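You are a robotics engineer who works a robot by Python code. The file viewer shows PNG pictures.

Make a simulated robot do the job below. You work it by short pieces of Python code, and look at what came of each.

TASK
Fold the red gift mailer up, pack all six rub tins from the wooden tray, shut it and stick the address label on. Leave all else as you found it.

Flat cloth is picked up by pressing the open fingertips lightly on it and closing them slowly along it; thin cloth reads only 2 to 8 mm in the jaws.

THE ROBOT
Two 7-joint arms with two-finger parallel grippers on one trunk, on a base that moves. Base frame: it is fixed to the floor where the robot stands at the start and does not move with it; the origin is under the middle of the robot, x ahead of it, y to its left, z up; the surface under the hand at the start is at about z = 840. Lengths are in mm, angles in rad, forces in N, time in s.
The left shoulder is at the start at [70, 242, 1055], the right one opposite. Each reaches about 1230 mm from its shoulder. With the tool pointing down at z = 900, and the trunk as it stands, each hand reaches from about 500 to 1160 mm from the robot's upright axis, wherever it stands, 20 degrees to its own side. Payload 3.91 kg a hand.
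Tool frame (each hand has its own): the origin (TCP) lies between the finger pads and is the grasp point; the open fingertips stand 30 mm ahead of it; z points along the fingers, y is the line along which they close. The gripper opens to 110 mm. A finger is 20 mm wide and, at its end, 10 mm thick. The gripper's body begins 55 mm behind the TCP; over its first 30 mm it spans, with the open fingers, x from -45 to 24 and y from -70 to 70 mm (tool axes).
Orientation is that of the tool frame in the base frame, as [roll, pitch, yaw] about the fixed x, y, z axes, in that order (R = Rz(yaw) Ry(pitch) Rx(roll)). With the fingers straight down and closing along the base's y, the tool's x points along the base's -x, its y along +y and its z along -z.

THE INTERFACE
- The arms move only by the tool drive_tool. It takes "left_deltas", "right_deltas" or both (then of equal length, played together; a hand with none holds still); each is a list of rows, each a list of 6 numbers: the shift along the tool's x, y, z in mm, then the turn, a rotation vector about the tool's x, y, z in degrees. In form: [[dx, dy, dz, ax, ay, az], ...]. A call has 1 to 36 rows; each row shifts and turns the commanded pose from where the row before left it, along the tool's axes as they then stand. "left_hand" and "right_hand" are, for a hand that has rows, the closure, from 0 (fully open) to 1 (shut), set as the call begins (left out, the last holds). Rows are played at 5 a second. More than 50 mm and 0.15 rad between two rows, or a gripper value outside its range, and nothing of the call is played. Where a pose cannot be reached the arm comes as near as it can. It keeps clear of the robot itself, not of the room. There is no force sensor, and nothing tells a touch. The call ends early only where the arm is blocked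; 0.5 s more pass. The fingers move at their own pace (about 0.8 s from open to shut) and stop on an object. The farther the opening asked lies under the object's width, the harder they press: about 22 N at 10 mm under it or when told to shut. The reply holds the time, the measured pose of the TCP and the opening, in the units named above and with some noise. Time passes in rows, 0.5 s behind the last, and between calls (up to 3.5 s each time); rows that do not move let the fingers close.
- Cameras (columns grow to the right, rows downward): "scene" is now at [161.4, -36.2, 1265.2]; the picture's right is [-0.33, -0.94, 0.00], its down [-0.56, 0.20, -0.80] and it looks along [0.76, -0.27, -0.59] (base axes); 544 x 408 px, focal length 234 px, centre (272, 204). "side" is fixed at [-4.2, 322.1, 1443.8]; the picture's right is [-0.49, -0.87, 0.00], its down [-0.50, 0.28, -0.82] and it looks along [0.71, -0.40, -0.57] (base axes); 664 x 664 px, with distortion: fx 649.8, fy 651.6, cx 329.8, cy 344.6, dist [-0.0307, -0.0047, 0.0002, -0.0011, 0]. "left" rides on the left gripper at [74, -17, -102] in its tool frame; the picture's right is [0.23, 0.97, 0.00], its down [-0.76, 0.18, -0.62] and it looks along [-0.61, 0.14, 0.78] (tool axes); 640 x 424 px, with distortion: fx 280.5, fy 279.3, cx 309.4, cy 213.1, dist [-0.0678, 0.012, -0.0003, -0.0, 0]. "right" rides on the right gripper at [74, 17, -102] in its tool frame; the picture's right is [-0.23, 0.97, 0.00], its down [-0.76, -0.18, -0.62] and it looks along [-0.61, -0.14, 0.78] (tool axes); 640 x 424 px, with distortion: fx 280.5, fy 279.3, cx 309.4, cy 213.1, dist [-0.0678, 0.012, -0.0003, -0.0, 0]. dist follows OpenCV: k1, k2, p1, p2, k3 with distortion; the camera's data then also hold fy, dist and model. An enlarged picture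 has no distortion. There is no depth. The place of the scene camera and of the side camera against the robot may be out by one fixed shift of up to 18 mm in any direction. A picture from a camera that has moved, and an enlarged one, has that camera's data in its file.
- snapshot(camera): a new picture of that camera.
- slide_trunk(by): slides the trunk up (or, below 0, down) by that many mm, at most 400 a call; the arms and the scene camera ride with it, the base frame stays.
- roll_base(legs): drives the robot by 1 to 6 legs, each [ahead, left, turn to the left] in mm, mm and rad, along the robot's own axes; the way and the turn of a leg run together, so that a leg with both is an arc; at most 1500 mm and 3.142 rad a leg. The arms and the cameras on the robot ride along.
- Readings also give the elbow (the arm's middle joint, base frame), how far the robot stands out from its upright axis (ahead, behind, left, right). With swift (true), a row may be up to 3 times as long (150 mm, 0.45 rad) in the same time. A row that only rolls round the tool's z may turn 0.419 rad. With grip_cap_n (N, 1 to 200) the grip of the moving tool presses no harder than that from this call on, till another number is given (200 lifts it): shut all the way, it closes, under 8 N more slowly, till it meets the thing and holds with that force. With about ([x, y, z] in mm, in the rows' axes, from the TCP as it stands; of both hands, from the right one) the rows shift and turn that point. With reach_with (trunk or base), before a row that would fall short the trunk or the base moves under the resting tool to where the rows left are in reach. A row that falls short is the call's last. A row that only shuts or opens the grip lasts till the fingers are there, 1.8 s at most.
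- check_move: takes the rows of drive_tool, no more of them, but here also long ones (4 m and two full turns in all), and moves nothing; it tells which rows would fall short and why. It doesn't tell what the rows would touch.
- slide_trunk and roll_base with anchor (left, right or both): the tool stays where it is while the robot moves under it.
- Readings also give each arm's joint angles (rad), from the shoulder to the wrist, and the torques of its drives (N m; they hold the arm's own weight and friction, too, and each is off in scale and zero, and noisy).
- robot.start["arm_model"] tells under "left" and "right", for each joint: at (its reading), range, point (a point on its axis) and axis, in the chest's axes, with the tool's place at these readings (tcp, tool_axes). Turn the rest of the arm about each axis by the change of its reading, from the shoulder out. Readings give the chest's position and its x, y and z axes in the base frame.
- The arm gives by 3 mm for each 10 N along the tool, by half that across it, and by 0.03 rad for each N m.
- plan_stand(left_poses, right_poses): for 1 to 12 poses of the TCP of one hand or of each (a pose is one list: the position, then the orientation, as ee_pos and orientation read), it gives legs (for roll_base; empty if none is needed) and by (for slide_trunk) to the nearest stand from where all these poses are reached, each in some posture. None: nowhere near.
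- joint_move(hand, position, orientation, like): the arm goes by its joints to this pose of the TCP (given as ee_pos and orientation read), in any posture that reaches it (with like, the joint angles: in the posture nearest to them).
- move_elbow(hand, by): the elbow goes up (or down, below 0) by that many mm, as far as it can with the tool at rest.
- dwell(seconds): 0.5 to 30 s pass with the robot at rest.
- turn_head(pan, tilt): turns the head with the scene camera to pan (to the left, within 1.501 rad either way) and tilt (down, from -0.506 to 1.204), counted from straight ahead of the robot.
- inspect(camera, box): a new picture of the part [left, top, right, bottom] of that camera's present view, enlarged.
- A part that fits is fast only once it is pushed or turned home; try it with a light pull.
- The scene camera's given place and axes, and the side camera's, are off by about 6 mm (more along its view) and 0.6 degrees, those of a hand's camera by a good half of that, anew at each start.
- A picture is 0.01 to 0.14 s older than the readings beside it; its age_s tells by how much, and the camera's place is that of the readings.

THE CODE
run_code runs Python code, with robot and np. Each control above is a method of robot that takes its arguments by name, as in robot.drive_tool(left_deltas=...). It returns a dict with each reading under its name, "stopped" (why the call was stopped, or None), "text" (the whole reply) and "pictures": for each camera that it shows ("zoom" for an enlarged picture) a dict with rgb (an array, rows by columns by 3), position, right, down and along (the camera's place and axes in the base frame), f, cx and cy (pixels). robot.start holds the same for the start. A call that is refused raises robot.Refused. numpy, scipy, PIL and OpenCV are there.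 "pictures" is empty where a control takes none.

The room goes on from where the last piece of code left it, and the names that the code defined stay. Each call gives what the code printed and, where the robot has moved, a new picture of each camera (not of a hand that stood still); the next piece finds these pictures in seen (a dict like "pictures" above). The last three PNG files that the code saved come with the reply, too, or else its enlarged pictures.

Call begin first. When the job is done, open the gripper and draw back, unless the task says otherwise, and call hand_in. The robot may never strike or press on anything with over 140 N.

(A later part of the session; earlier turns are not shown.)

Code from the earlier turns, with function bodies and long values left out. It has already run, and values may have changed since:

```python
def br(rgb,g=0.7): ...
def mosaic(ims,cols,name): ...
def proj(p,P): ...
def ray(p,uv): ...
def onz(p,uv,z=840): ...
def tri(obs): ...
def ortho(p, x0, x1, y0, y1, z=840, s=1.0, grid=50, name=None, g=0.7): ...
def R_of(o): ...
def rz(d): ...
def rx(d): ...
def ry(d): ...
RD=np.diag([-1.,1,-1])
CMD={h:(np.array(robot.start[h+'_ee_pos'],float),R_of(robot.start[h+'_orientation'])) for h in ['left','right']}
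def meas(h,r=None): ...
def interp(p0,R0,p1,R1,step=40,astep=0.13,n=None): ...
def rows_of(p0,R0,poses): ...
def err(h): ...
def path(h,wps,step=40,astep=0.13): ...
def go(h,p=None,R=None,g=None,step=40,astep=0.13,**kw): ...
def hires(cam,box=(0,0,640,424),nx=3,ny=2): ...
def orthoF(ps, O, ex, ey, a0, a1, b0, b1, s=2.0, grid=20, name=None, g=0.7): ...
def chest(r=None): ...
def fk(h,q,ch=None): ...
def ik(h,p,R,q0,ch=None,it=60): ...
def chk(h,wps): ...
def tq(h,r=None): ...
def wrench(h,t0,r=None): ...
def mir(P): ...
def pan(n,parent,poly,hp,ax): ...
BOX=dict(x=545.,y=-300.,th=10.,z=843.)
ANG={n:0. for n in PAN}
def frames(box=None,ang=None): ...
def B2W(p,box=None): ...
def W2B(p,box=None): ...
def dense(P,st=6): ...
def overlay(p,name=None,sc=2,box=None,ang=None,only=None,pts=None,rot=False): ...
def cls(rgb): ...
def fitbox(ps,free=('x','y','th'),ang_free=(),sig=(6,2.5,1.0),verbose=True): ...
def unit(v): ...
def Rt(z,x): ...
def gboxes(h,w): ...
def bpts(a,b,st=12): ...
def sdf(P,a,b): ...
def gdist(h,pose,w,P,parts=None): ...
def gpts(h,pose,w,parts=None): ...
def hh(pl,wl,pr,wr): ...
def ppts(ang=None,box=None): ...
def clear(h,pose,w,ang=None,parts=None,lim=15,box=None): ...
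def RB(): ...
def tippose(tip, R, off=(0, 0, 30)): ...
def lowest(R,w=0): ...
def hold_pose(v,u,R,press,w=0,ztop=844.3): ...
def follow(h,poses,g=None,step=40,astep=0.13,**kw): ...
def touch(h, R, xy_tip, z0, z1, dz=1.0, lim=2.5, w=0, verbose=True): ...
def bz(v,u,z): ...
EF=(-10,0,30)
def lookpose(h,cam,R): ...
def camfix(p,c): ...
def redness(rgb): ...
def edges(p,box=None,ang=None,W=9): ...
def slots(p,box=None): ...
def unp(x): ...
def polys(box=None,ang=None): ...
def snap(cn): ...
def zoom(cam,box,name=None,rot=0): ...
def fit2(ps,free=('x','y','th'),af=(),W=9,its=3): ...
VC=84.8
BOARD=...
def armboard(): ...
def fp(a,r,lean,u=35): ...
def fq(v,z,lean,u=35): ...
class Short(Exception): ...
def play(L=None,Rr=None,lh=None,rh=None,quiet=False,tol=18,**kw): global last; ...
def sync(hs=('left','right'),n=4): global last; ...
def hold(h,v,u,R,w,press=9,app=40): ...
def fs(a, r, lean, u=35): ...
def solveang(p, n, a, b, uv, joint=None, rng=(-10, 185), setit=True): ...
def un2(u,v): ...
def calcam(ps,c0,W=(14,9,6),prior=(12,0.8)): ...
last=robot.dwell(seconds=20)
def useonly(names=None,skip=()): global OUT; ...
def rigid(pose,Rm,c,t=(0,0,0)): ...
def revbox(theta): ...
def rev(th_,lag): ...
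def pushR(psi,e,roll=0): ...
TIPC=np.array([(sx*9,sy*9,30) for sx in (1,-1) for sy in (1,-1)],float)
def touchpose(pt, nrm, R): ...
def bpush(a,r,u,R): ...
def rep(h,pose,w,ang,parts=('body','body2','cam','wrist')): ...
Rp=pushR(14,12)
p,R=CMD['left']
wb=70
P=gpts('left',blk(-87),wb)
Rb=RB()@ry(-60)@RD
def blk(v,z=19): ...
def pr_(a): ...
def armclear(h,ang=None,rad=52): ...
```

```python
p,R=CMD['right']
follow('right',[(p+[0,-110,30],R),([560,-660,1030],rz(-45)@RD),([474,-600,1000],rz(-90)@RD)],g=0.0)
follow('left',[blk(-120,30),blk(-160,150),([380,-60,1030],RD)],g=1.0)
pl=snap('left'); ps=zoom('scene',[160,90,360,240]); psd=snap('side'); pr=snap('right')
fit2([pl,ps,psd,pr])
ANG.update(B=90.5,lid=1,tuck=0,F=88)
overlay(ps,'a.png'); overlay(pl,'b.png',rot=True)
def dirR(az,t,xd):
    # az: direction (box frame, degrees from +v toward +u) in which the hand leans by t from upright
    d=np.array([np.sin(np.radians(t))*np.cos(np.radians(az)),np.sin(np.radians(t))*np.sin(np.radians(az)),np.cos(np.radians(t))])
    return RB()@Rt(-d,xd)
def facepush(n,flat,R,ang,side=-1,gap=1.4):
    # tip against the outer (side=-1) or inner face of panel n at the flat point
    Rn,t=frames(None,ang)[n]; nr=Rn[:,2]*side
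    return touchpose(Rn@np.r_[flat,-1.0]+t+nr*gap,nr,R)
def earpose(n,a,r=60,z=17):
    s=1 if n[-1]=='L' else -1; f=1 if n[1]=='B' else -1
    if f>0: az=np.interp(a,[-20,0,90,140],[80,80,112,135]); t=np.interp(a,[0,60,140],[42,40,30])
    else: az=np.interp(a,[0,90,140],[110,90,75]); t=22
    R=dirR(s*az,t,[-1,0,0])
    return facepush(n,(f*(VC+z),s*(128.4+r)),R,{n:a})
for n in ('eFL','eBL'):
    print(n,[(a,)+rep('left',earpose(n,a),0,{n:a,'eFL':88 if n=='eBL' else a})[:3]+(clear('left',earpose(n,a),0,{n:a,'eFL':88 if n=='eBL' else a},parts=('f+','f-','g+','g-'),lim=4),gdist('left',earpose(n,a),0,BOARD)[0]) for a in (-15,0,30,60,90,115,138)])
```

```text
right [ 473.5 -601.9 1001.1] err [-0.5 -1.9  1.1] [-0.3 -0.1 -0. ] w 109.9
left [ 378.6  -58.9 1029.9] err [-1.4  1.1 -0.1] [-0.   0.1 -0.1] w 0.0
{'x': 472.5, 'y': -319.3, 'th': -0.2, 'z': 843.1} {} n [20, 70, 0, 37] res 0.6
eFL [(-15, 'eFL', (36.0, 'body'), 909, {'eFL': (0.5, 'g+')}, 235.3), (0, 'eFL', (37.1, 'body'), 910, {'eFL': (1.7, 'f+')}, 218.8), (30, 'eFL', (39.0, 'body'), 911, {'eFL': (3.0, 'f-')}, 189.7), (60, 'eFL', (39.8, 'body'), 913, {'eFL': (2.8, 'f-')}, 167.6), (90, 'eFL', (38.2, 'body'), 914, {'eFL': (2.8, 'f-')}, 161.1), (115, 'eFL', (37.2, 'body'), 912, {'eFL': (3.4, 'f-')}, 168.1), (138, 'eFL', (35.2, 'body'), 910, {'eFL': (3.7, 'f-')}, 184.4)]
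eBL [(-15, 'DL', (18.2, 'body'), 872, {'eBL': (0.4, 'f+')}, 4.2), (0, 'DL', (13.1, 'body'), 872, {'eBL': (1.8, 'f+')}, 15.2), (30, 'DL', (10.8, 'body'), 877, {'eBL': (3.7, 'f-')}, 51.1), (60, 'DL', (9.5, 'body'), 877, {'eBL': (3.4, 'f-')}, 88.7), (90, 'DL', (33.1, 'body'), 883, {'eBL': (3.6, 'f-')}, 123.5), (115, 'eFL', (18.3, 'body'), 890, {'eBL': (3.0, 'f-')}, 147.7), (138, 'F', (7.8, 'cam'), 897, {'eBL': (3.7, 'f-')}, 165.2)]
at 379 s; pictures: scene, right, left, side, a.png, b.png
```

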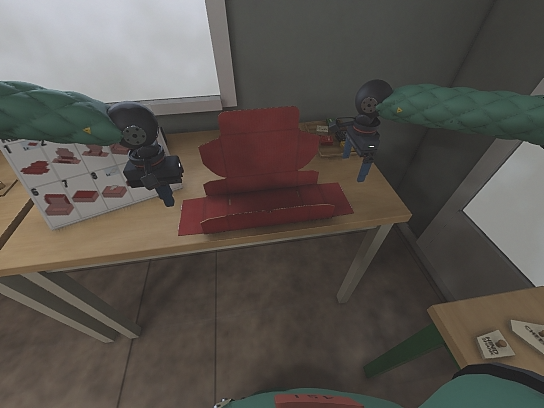

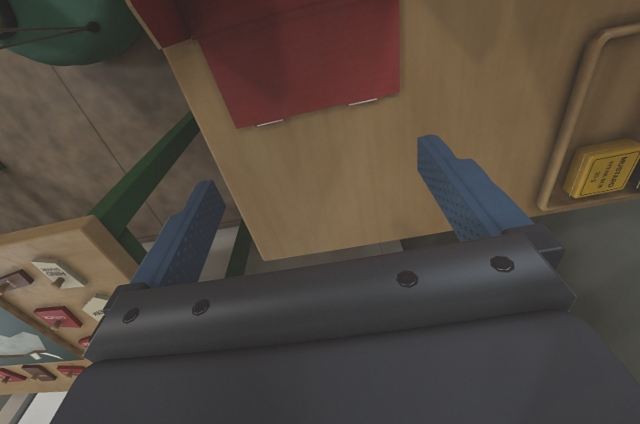

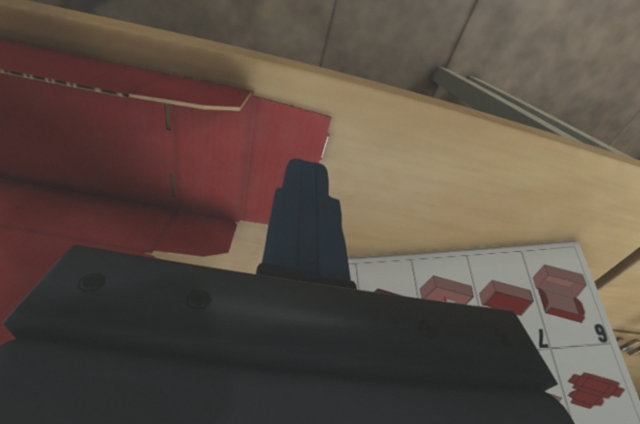

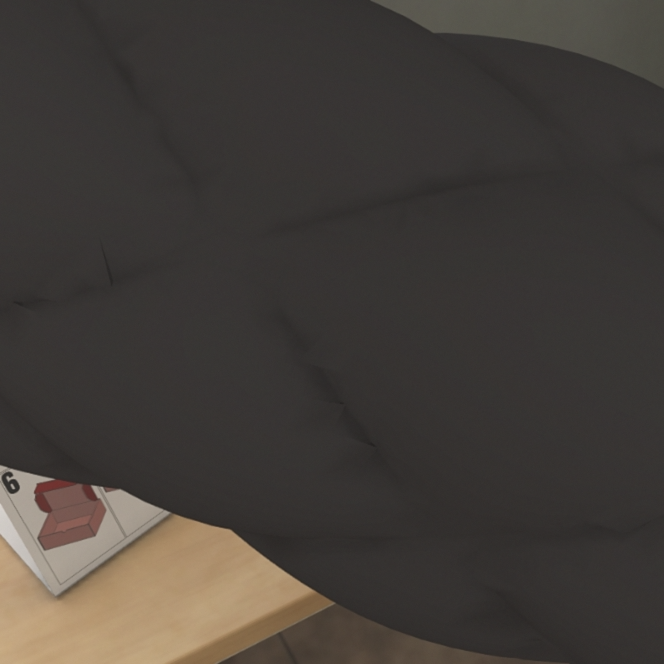

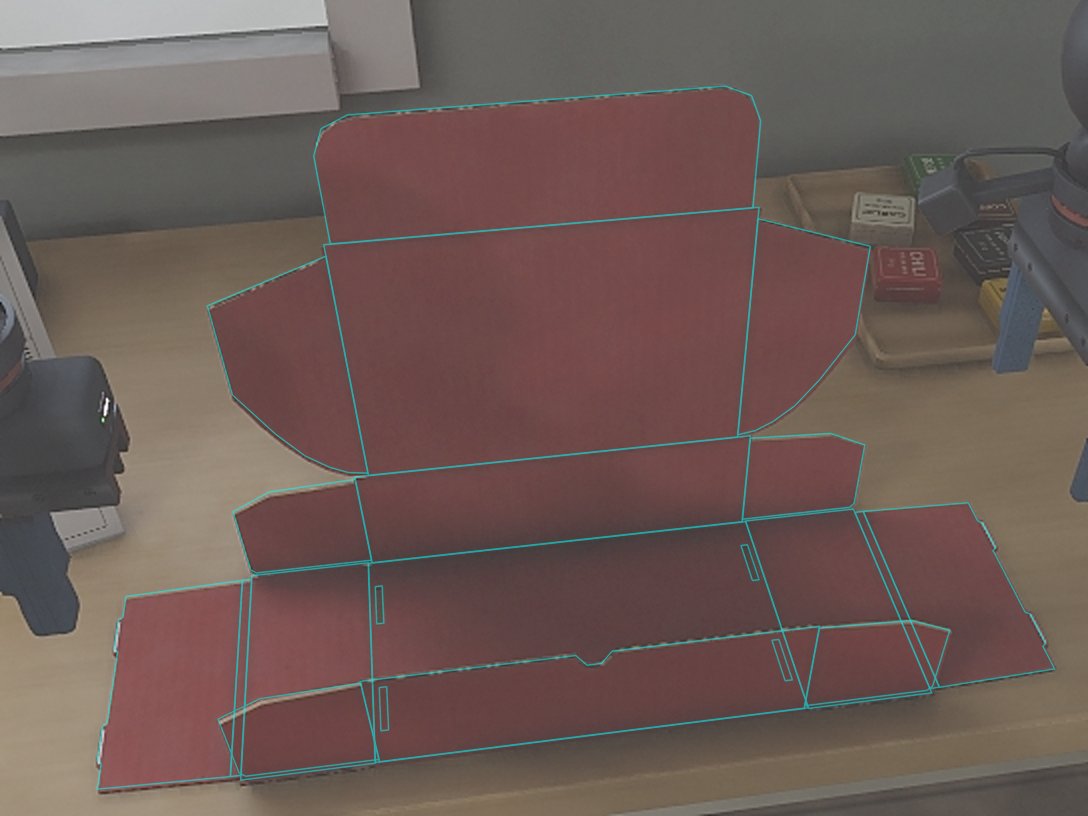

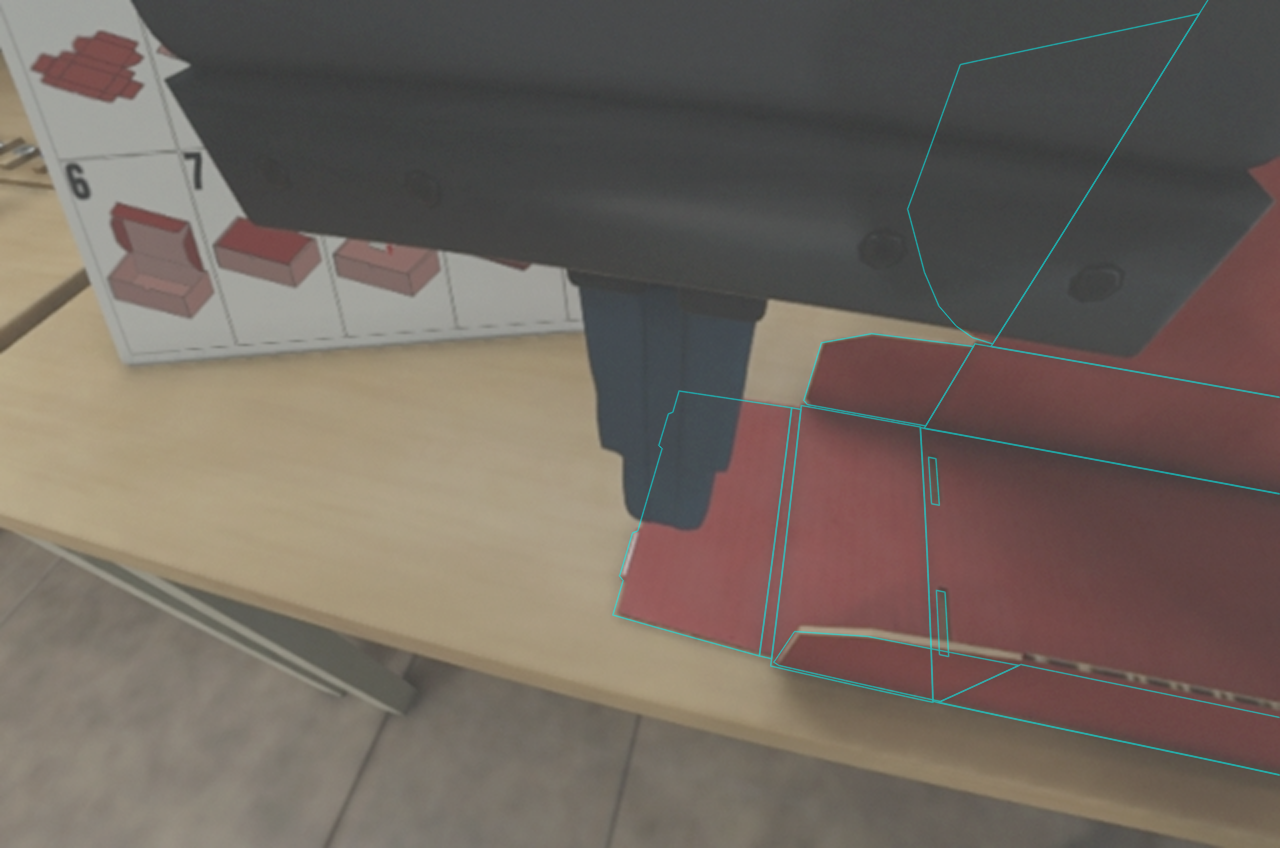

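```python
ANG['F']=89
def movebox(x,y,th=0,h='left',u=25):
    Rg=RB()@rz(90 if h=='left' else -90)@RD
    follow(h,[tippose(bz(-VC-0.5,u,985),Rg)],g=1-40/110,quiet=True)
    follow(h,[tippose(bz(-VC-0.5,u,868),Rg)],step=25,quiet=True)
    play(**{('lh' if h=='left' else 'rh'):1.0})
    g0=CMD[h]; c0=B2W([0,0,0]); tgt=np.array([x,y,c0[2]])
    g1=rigid(g0,rz(th-BOX['th']),c0,tgt-c0+[0,0,1.5])
    follow(h,[(g0[0]+[0,0,1.5],g0[1]),g1,(g1[0]-[0,0,1.5],g1[1])],step=10,astep=0.04,quiet=True)
    BOX.update(x=x,y=y,th=th)
    play(**{('lh' if h=='left' else 'rh'):1-40/110})
    go(h,CMD[h][0]+[0,0,110],None,quiet=True)
go('right',[474,-680,1030],None)
movebox(416,-350)
go('left',[400,-60,1030],RD,g=1.0)
pl=snap('left'); ps=zoom('scene',[165,110,365,260]); pr=snap('right')
fit2([pl,ps,pr]); overlay(ps,'a.png')
print([gdist('left',earpose('eBL',a),0,BOARD)[0] for a in (-18,0)])
```

```text
right [ 471.8 -681.4 1031.5] err [-2.2 -1.4  1.5] [ 0.  -0.   0.1] w 109.9
left [ 386.7 -294.3  896.2] err [-0.6 -0.3 -1.8] [0.1 0.1 0.1] w 2.7
left [ 329.  -324.5  896.1] err [-1.7  0.5 -1.9] [ 0.1  0.1 -0. ] w 39.5
left [ 398.7  -59.7 1029.3] err [-1.3  0.3 -0.7] [-0.1  0.2  0. ] w 0.0
{'x': 411.9, 'y': -349.3, 'th': -0.1, 'z': 843.1} {} n [23, 38, 20] res 0.61
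[59.8, 73.7]
at 392 s; pictures: scene, right, left, side, a.png
```

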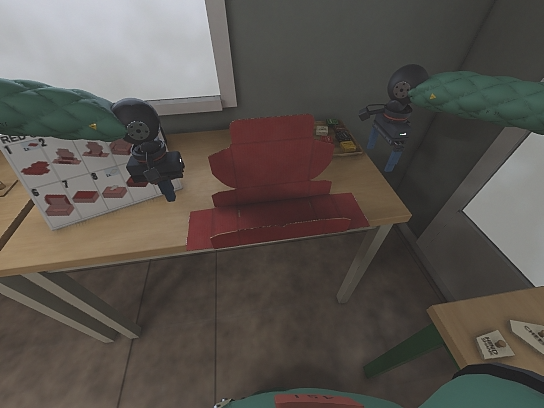

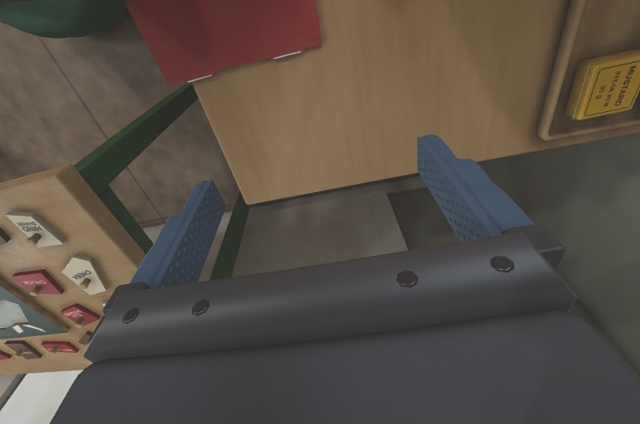

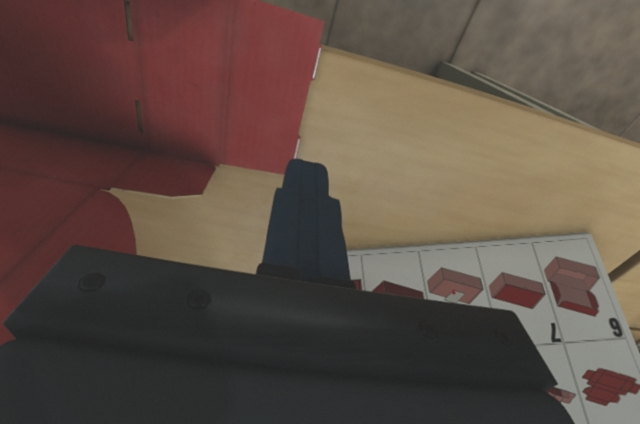

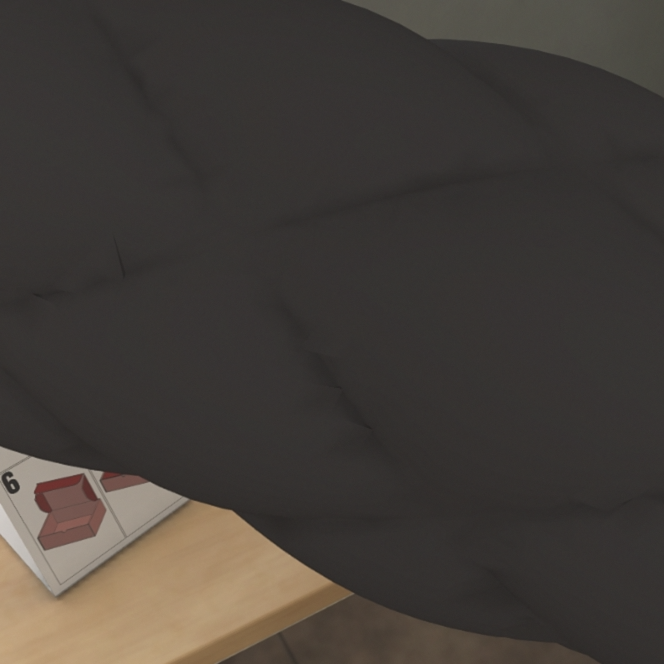

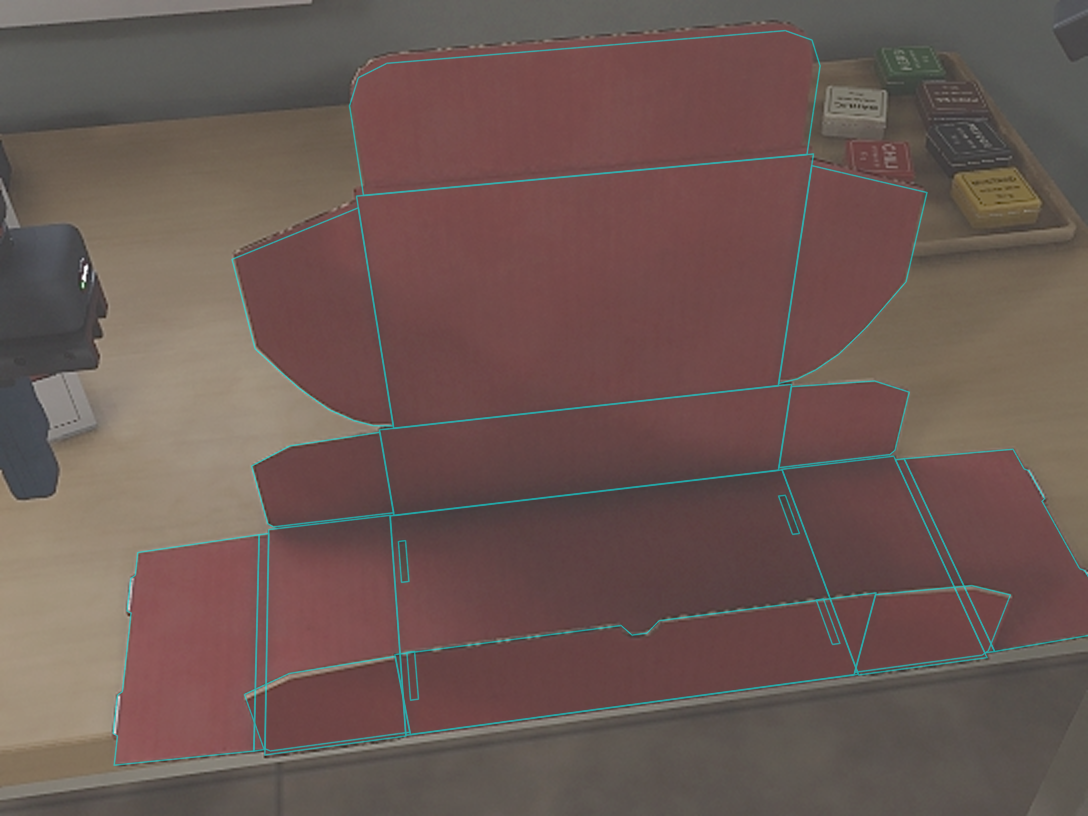

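```python
ANG.update(B=90,lid=0)
Rh=RB()@rx(8)@rz(-90)@RD
print(clear('right',hold_pose(17,-255,Rh,0,90),90,lim=30))
hold('right',17,-255,Rh,90,press=7,app=50)
def dopath(h,poses,**kw):
    return play(L=poses,**kw) if h=='left' else play(Rr=poses,**kw)
def ear(h,n,amax,a0=-18,first=True):
    s=earpose(n,a0)
    if first:
        up=(s[0]-s[1][:,2]*60+[0,0,50],s[1])
        print('approach',[rep(h,q,0,{},parts=None)[:2] for q in interp(*up,*s,n=4)])
        follow(h,[up],g=1.0,quiet=True); follow(h,[s],step=20,quiet=True)
    follow(h,[earpose(n,a) for a in list(np.arange(a0+8,amax,7))+[amax]],quiet=True)
    Rn,t=frames(None,{n:amax})[n]
    tip=(TIPC@meas(h)[1].T+meas(h)[0]-t)@Rn
    print('tip depth vs plan',np.round(tip[:,2].max()+2.4,1))
    follow(h,[earpose(n,a) for a in np.arange(amax-10,55,-10)],quiet=True)
ear('left','eBL',135)
ANG['eBL']=85
overlay(snap('left'),'a.png',rot=True)
overlay(zoom('scene',[190,170,290,245]),'b.png')
```

```text
{'IR': (1.8, 'f+'), 'DR': (20.8, 'cam')}
right [ 426.6 -610.3  873.2] err [-2.  -1.8  4.8] [-0.2 -0.2  0.2] w 90.0
hold force [-0.9 -2.2 12.4]
approach [('DL', (34.7, 'body')), ('eBL', (24.7, 'f+')), ('DL', (20.0, 'body')), ('DL', (18.6, 'body'))]
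tip depth vs plan -2.1
at 405 s; pictures: scene, right, left, side, a.png, b.png
```

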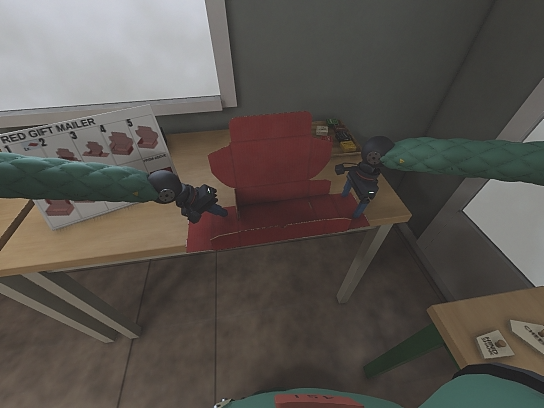

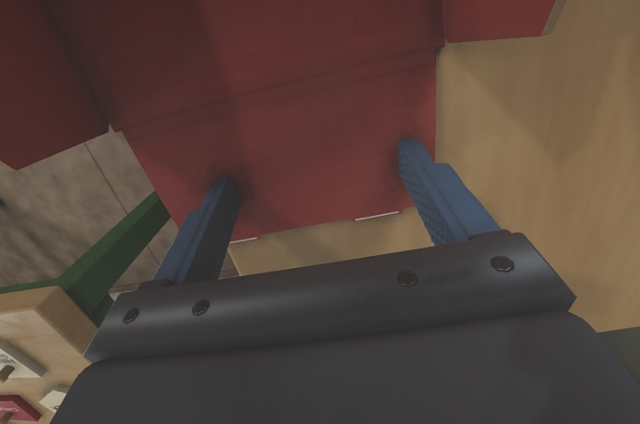

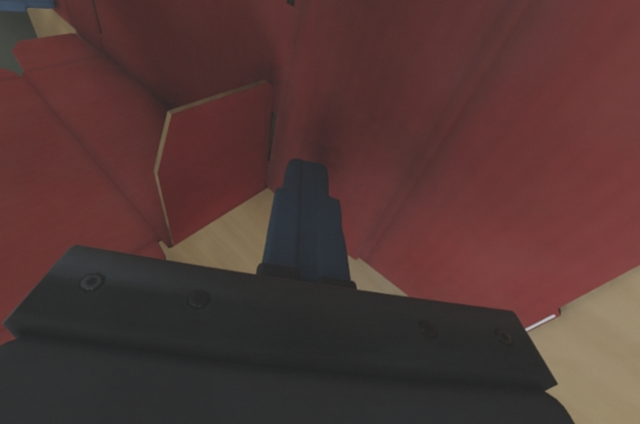

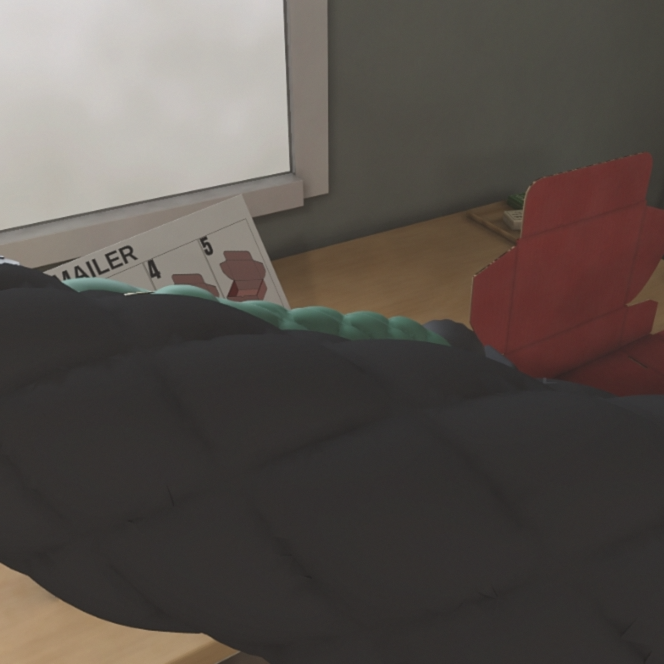

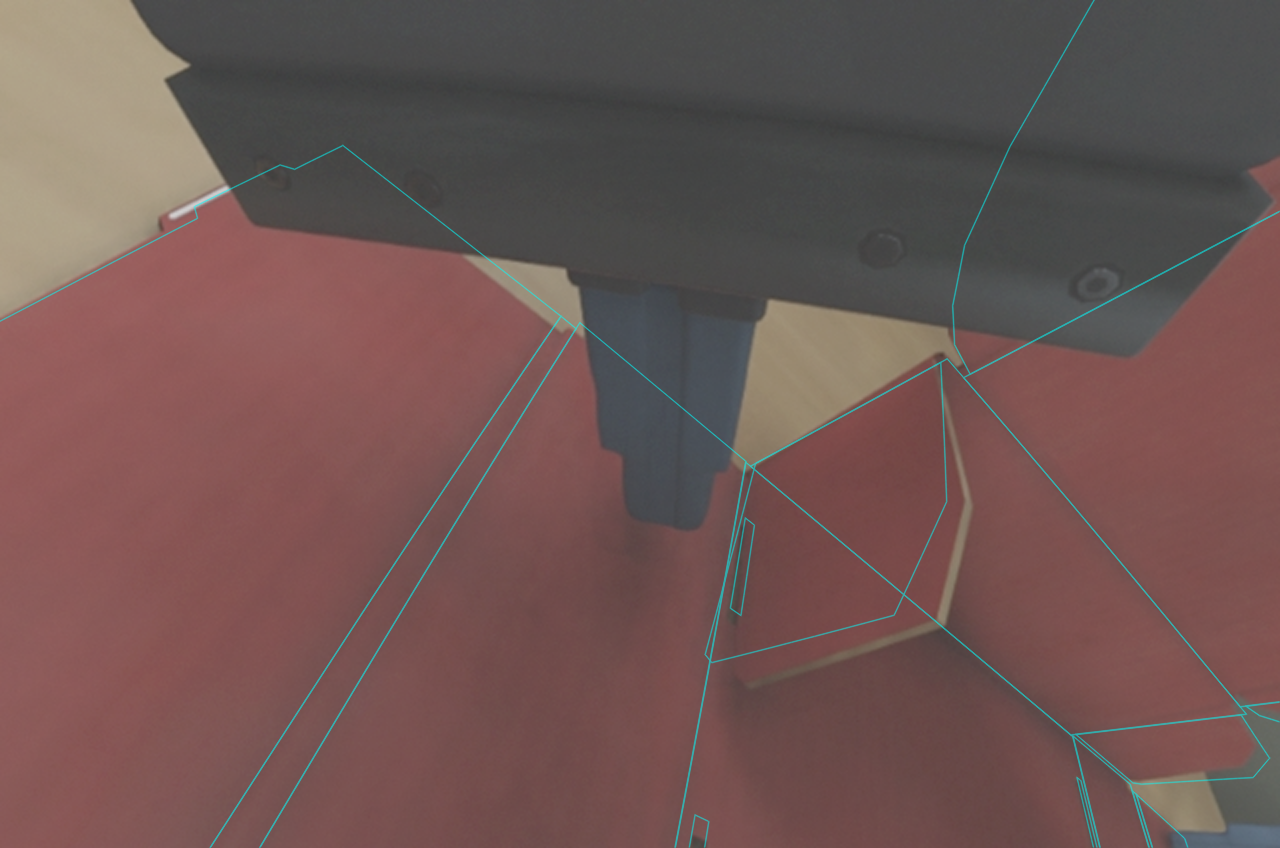

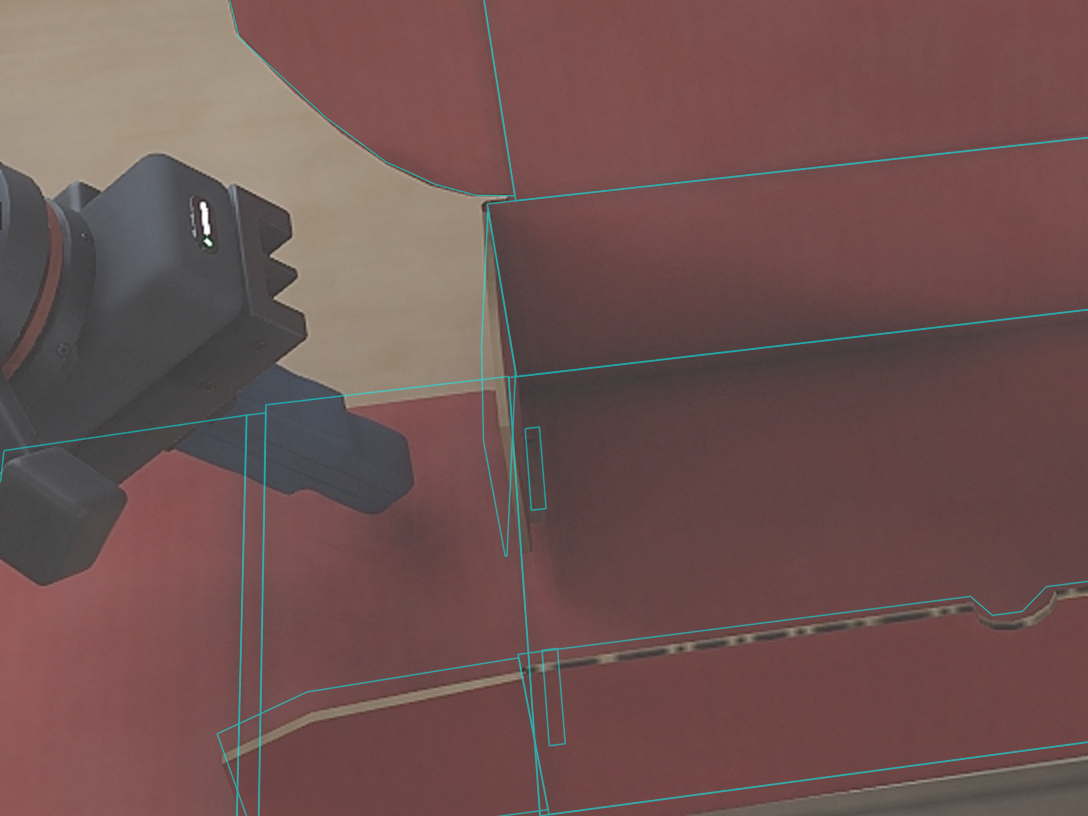

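```python
ANG['eBL']=91
p,R=CMD['left']; follow('left',[(p-R[:,2]*60+[0,0,50],R),([360,-90,1010],RD)],quiet=True)
def refit(show=False,extra=()):
    ps=[snap('left'),snap('right'),zoom('scene',[175,110,385,267])]+list(extra)
    fit2(ps)
    if show: overlay(ps[2],show)
    return ps
refit()
ear('left','eFL',131)
ANG['eFL']=88
p,R=CMD['left']; follow('left',[(p-R[:,2]*100,R),(B2W([20,175,160]),RB()@ry(12)@RD)],quiet=True)
ps=refit()
overlay(ps[0],'a.png',rot=True)
overlay(zoom('scene',[190,180,290,255]),'b.png')
```

```text
{'x': 408.6, 'y': -349.1, 'th': 0.9, 'z': 843.1} {} n [13, 19, 27] res 0.32
approach [('eFL', (39.0, 'f-')), ('eFL', (24.5, 'f-')), ('eFL', (23.0, 'f+')), ('eFL', (21.5, 'f-'))]
tip depth vs plan 0.8
{'x': 413.6, 'y': -349.0, 'th': 0.4, 'z': 843.1} {} n [22, 19, 27] res 0.57
at 419 s; pictures: scene, left, side, a.png, b.png
```

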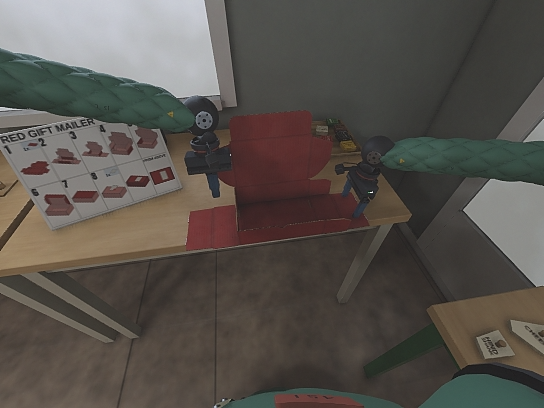

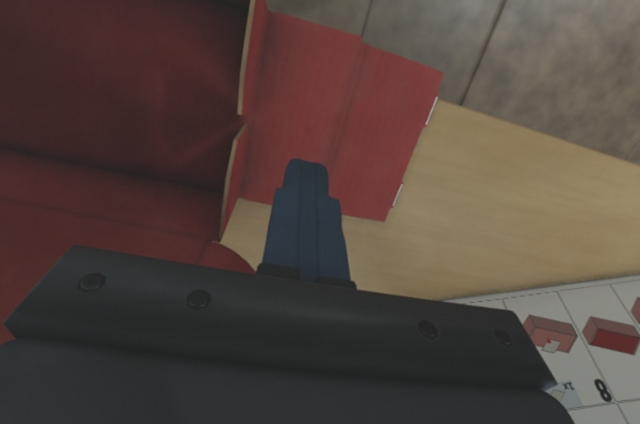

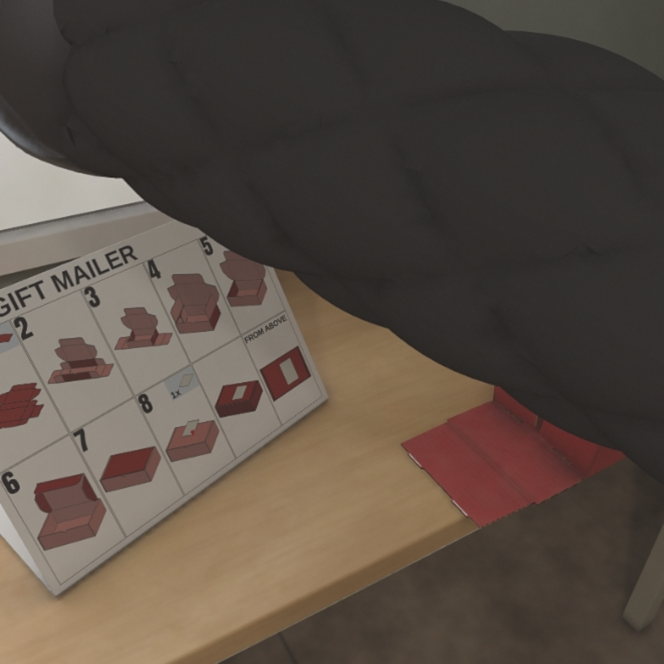

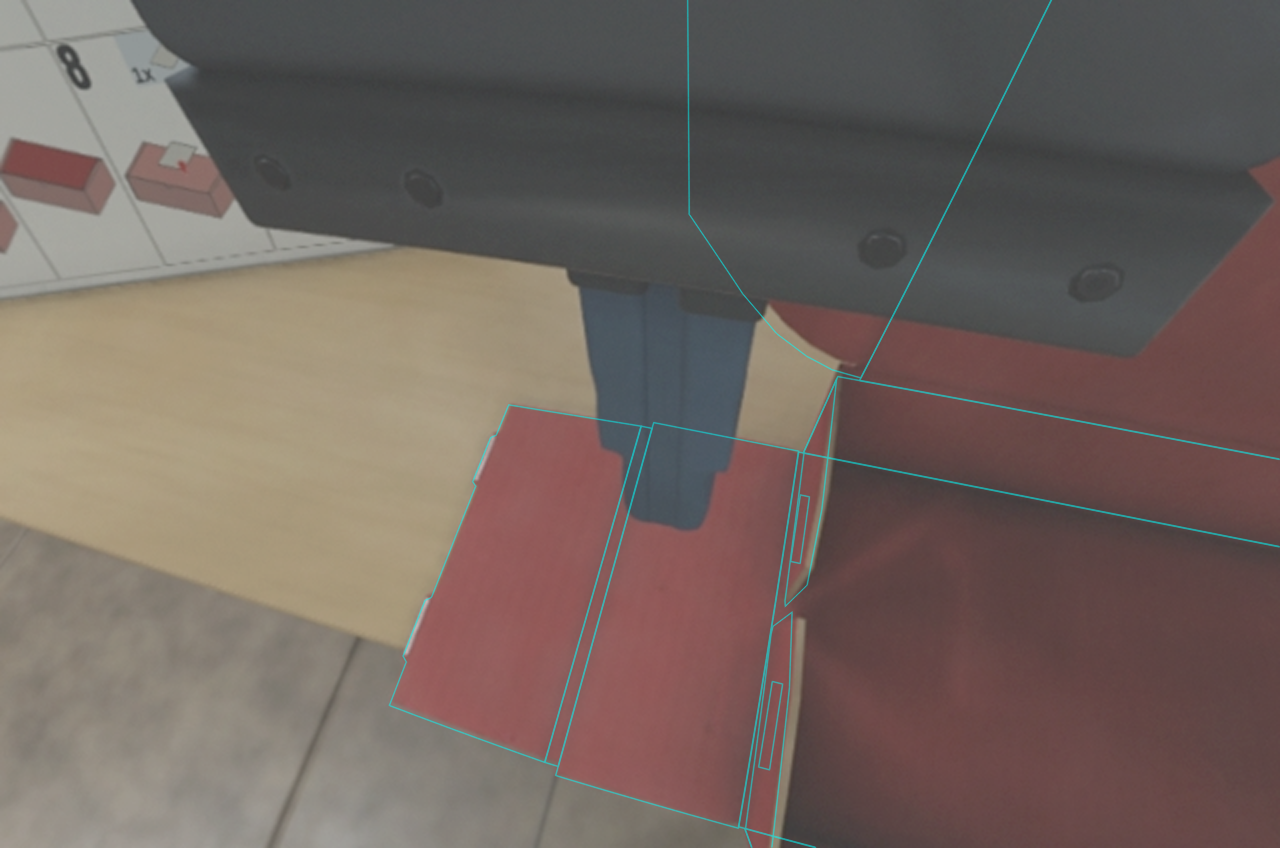

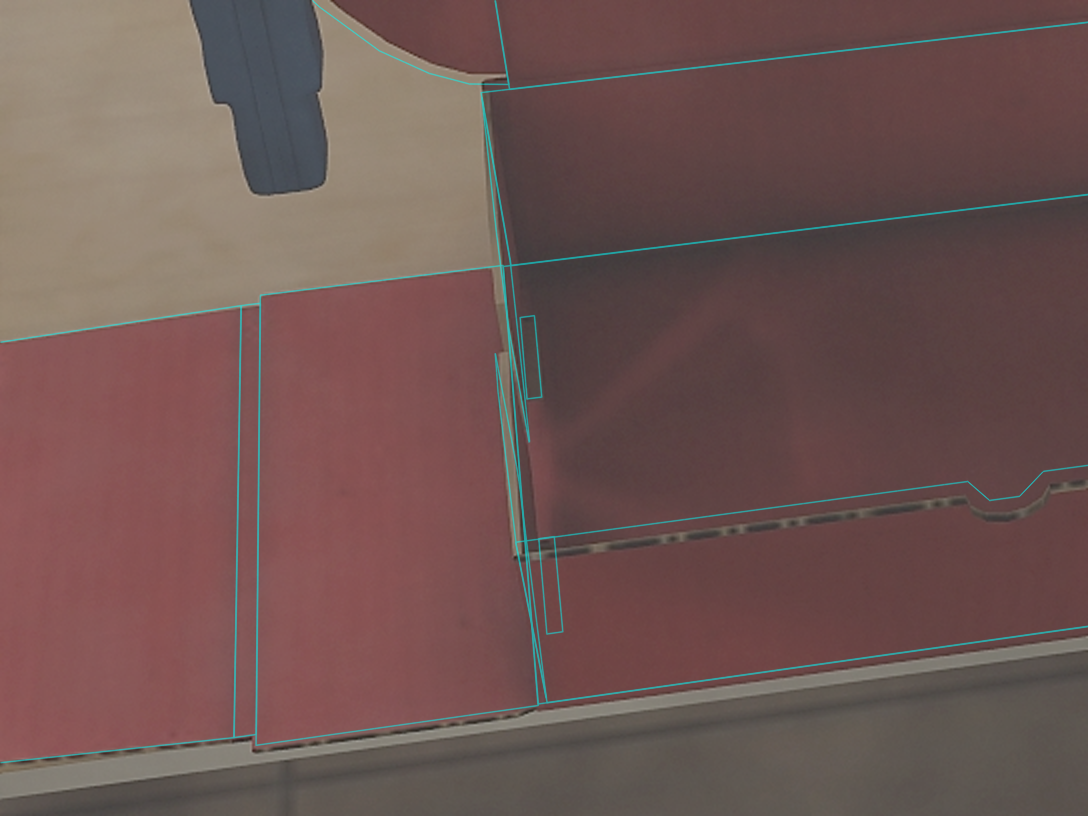

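```python
ANG.update(eFL=90,F=86,B=87)
p,R=CMD['right']; follow('right',[(p+[0,-10,60],R),(B2W([10,-290,170]),RB()@RD)],g=1-90/110,quiet=True)
play(rh=1.0,quiet=True)
Rh=RB()@rx(-8)@rz(90)@RD
follow('left',[(B2W([0,270,160]),RB()@RD),(B2W([10,280,130]),Rh)],quiet=True)
hold('left',17,255,Rh,90,press=9,app=40)
refit()
ear('right','eBR',132)
ANG['eBR']=90
p,R=CMD['right']; follow('right',[(p-R[:,2]*60+[0,0,50],R),(B2W([-50,-260,170]),RB()@RD)],quiet=True)
refit()
ear('right','eFR',130)
ANG['eFR']=90
p,R=CMD['right']; follow('right',[(p-R[:,2]*100,R),(B2W([10,-160,170]),RB()@ry(5)@RD)],quiet=True)
ps=refit()
overlay(ps[1],'a.png',rot=True)
overlay(zoom('scene',[280,165,380,240]),'b.png')
```

```text
left [425.4 -88.1 872.9] err [-3.5  1.6  6.5] [ 0.4  0.1 -0. ] w 90.5
hold force [-6.1  3.4 26.9]
{'x': 412.7, 'y': -349.8, 'th': 0.2, 'z': 843.1} {} n [19, 27, 30] res 0.71
approach [('DR', (29.4, 'body')), ('DR', (20.6, 'body')), ('DR', (13.4, 'body')), ('DR', (13.4, 'body'))]
tip depth vs plan -1.5
{'x': 411.6, 'y': -350.5, 'th': -0.2, 'z': 843.1} {} n [19, 14, 30] res 0.51
approach [('eFR', (35.9, 'f+')), ('eFR', (21.4, 'f+')), ('eFR', (21.5, 'f+')), ('eFR', (21.3, 'f+'))]
tip depth vs plan -0.5
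{'x': 414.9, 'y': -350.0, 'th': 0.1, 'z': 843.1} {} n [18, 25, 30] res 0.34
at 454 s; pictures: scene, right, left, side, a.png, b.png
```

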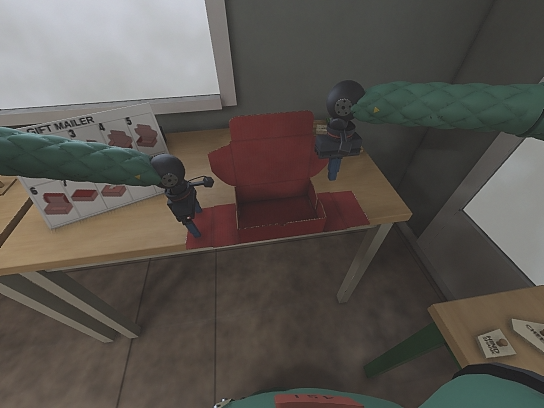

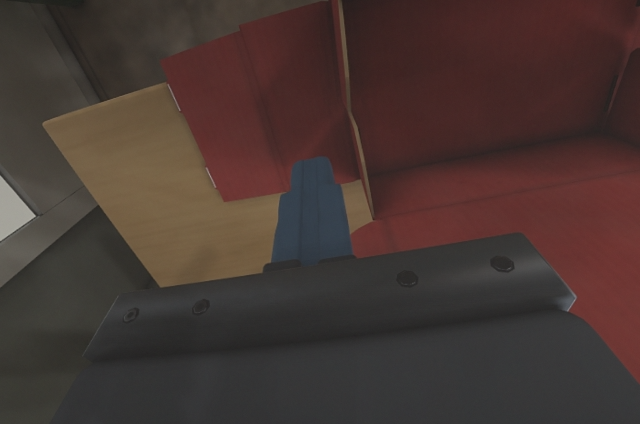

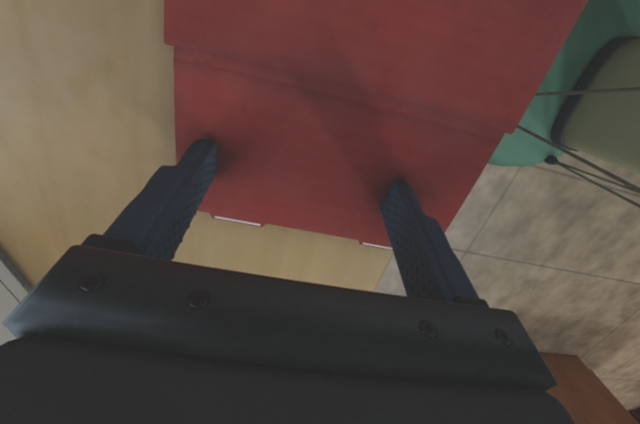

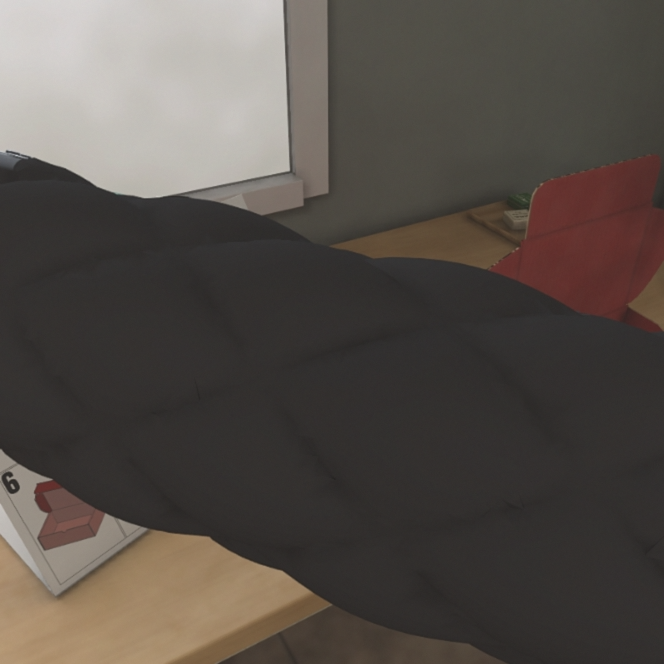

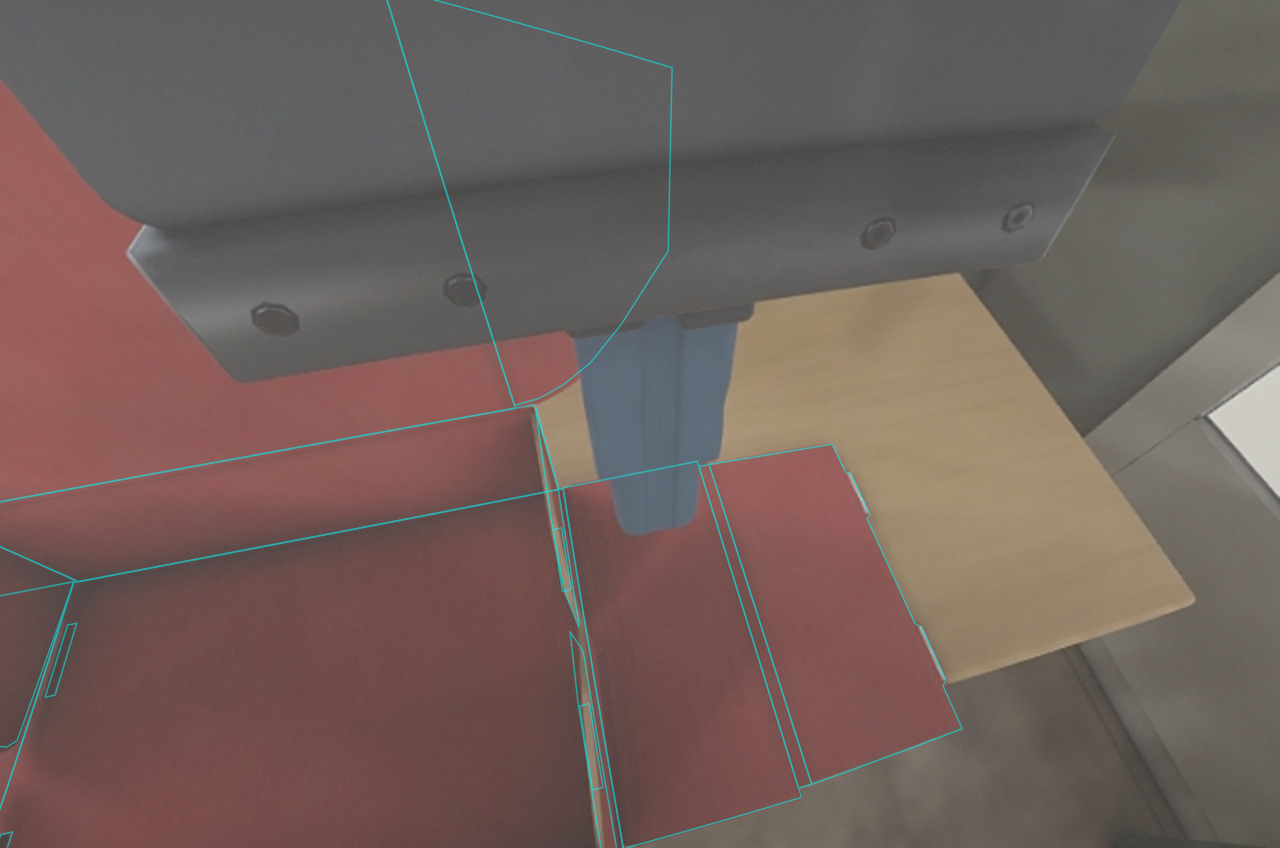

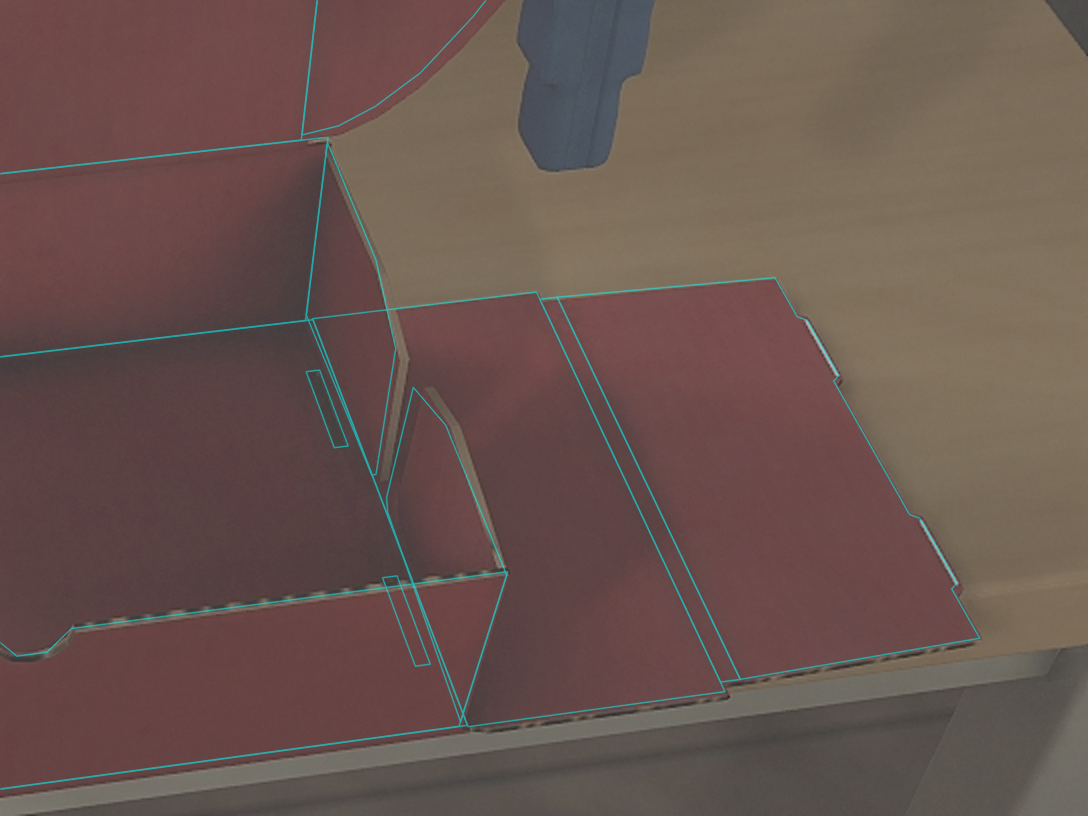

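```python
ANG.update(eBR=88,eFR=86)
def inpose(sd,a,back=0,camout=True,r=55,yaw=0):
    s=1 if sd=='L' else -1
    Rn,t=frames(None,{'T'+sd:a/2,'I'+sd:a/2})['I'+sd]
    Rl_=rz(-s*yaw)@Rt([1,0,0],[0,s if camout else -s,0])
    tip=np.array([-58.,s*(214.8+r),-1.35])-Rl_[:,2]*back
    return tippose(Rn@tip+t,Rn@Rl_)
for co in (True,False):
    chk('right',[(inpose('R',0,80,co)[0]+[0,0,150],inpose('R',0,80,co)[1]),inpose('R',0,60,co)]+[inpose('R',a,0,co) for a in (0,40,80,120,165)])
    q=last['right_joint angles']
    for s in interp(*CMD['right'],*inpose('R',0,60,co),n=8)[-8:]+[inpose('R',a,0,co) for a in (0,40,80,120,165)]:
        q,e=ik('right',*s,q)
        print(np.round(q,2),round(e,3),np.round(fk('right',q)[3][3]))
```

```text
right right hand would fall short: row 2, 3, 4, 5, 6, 7, 8, 9 (row 2: joint 4 at its end (1 is at the shoulder); short by 39.0 mm and 0.401 rad; another posture of the arm reaches the last pose; with reach_with the robot looks for a place from which the rows are in reach)
[ 1.57  1.02 -1.73  2.18 -1.8   1.54 -2.12] 0.0 [ 156. -936. 1247.]
[ 1.56  1.04 -1.81  2.29 -2.08  1.56 -2.16] 0.0 [ 144. -943. 1242.]
[ 1.54  1.07 -1.9   2.38 -2.39  1.59 -2.21] 0.0 [ 132. -951. 1232.]
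[ 1.51  1.1  -2.03  2.44 -2.74  1.61 -2.27] 0.001 [ 116. -960. 1220.]
[ 1.83  0.92 -2.57  2.47 -2.86  1.59 -2.04] 0.143 [ 183. -911. 1314.]
[ 1.77  0.9  -2.57  2.49 -2.86  1.7  -2.09] 0.399 [ 194. -904. 1294.]
[ 1.77  0.77 -2.57  2.5  -2.86  1.83 -2.07] 0.59 [ 241. -858. 1303.]
[ 1.82  0.08 -2.57  2.51 -2.86  2.01 -1.42] 1.251 [ 374. -515. 1358.]
[ 1.88  0.29 -2.57  2.48 -2.86  2.01 -1.65] 1.045 [ 351. -628. 1385.]
[ 1.94  0.33 -2.57  2.51 -2.86  1.99 -2.43] 0.943 [ 337. -651. 1411.]
[ 1.96  0.18 -2.57  2.51 -2.86  2.01 -3.  ] 0.965 [ 350. -570. 1428.]
[ 1.98 -0.36 -2.57  2.51 -2.83  2.01 -3.  ] 1.537 [ 311. -283. 1426.]
[ 2.11 -0.4  -2.57  2.51 -2.53  1.73 -3.  ] 1.799 [ 279. -264. 1478.]
right right hand would fall short: row 2, 3, 4, 5, 6, 7, 8, 9 (row 2: joint 4 at its end (1 is at the shoulder); short by 20.0 mm and 0.192 rad; another posture of the arm reaches the last pose; with reach_with the robot looks for a place from which the rows are in reach)
[ 1.5   1.12 -1.65  2.17 -1.68  1.3  -1.93] 0.0 [ 108. -965. 1232.]
[ 1.42  1.24 -1.64  2.27 -1.86  1.07 -1.76] 0.0 [  49. -994. 1219.]
[ 1.32  1.35 -1.65  2.34 -2.14  0.84 -1.51] 0.0 [   -7. -1013.  1212.]
[ 1.18  1.42 -1.66  2.39 -2.59  0.66 -1.09] 0.0 [  -52. -1023.  1206.]
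[-0.24  1.24 -0.27  2.41 -2.86  0.65 -1.06] 0.0 [ -166. -1002.  1065.]
[-0.49  0.76  0.04  2.4  -2.86  0.58 -1.38] 0.0 [-308. -867.  891.]
[-0.56  0.43  0.14  2.37 -2.86  0.39 -1.53] 0.0 [-385. -725.  819.]
[-0.59  0.21  0.19  2.31 -2.86  0.17 -1.57] 0.001 [-421. -611.  795.]
[-0.46  0.21  0.17  2.24 -2.86  0.23 -1.59] 0.0 [-357. -610.  763.]
[-0.43  0.18  0.17  2.31 -2.86  0.32 -2.3 ] 0.0 [-348. -595.  756.]
[-0.41  0.11  0.14  2.36 -2.86  0.39 -3.  ] 0.069 [-339. -558.  747.]
[-0.42  0.21  0.01  2.39 -2.86  0.45 -3.  ] 0.75 [-336. -608.  755.]
[-0.27  0.7  -0.43  2.51 -2.86  1.01 -3.  ] 1.381 [-239. -831.  837.]
at 454 s; pictures: scene, side
```

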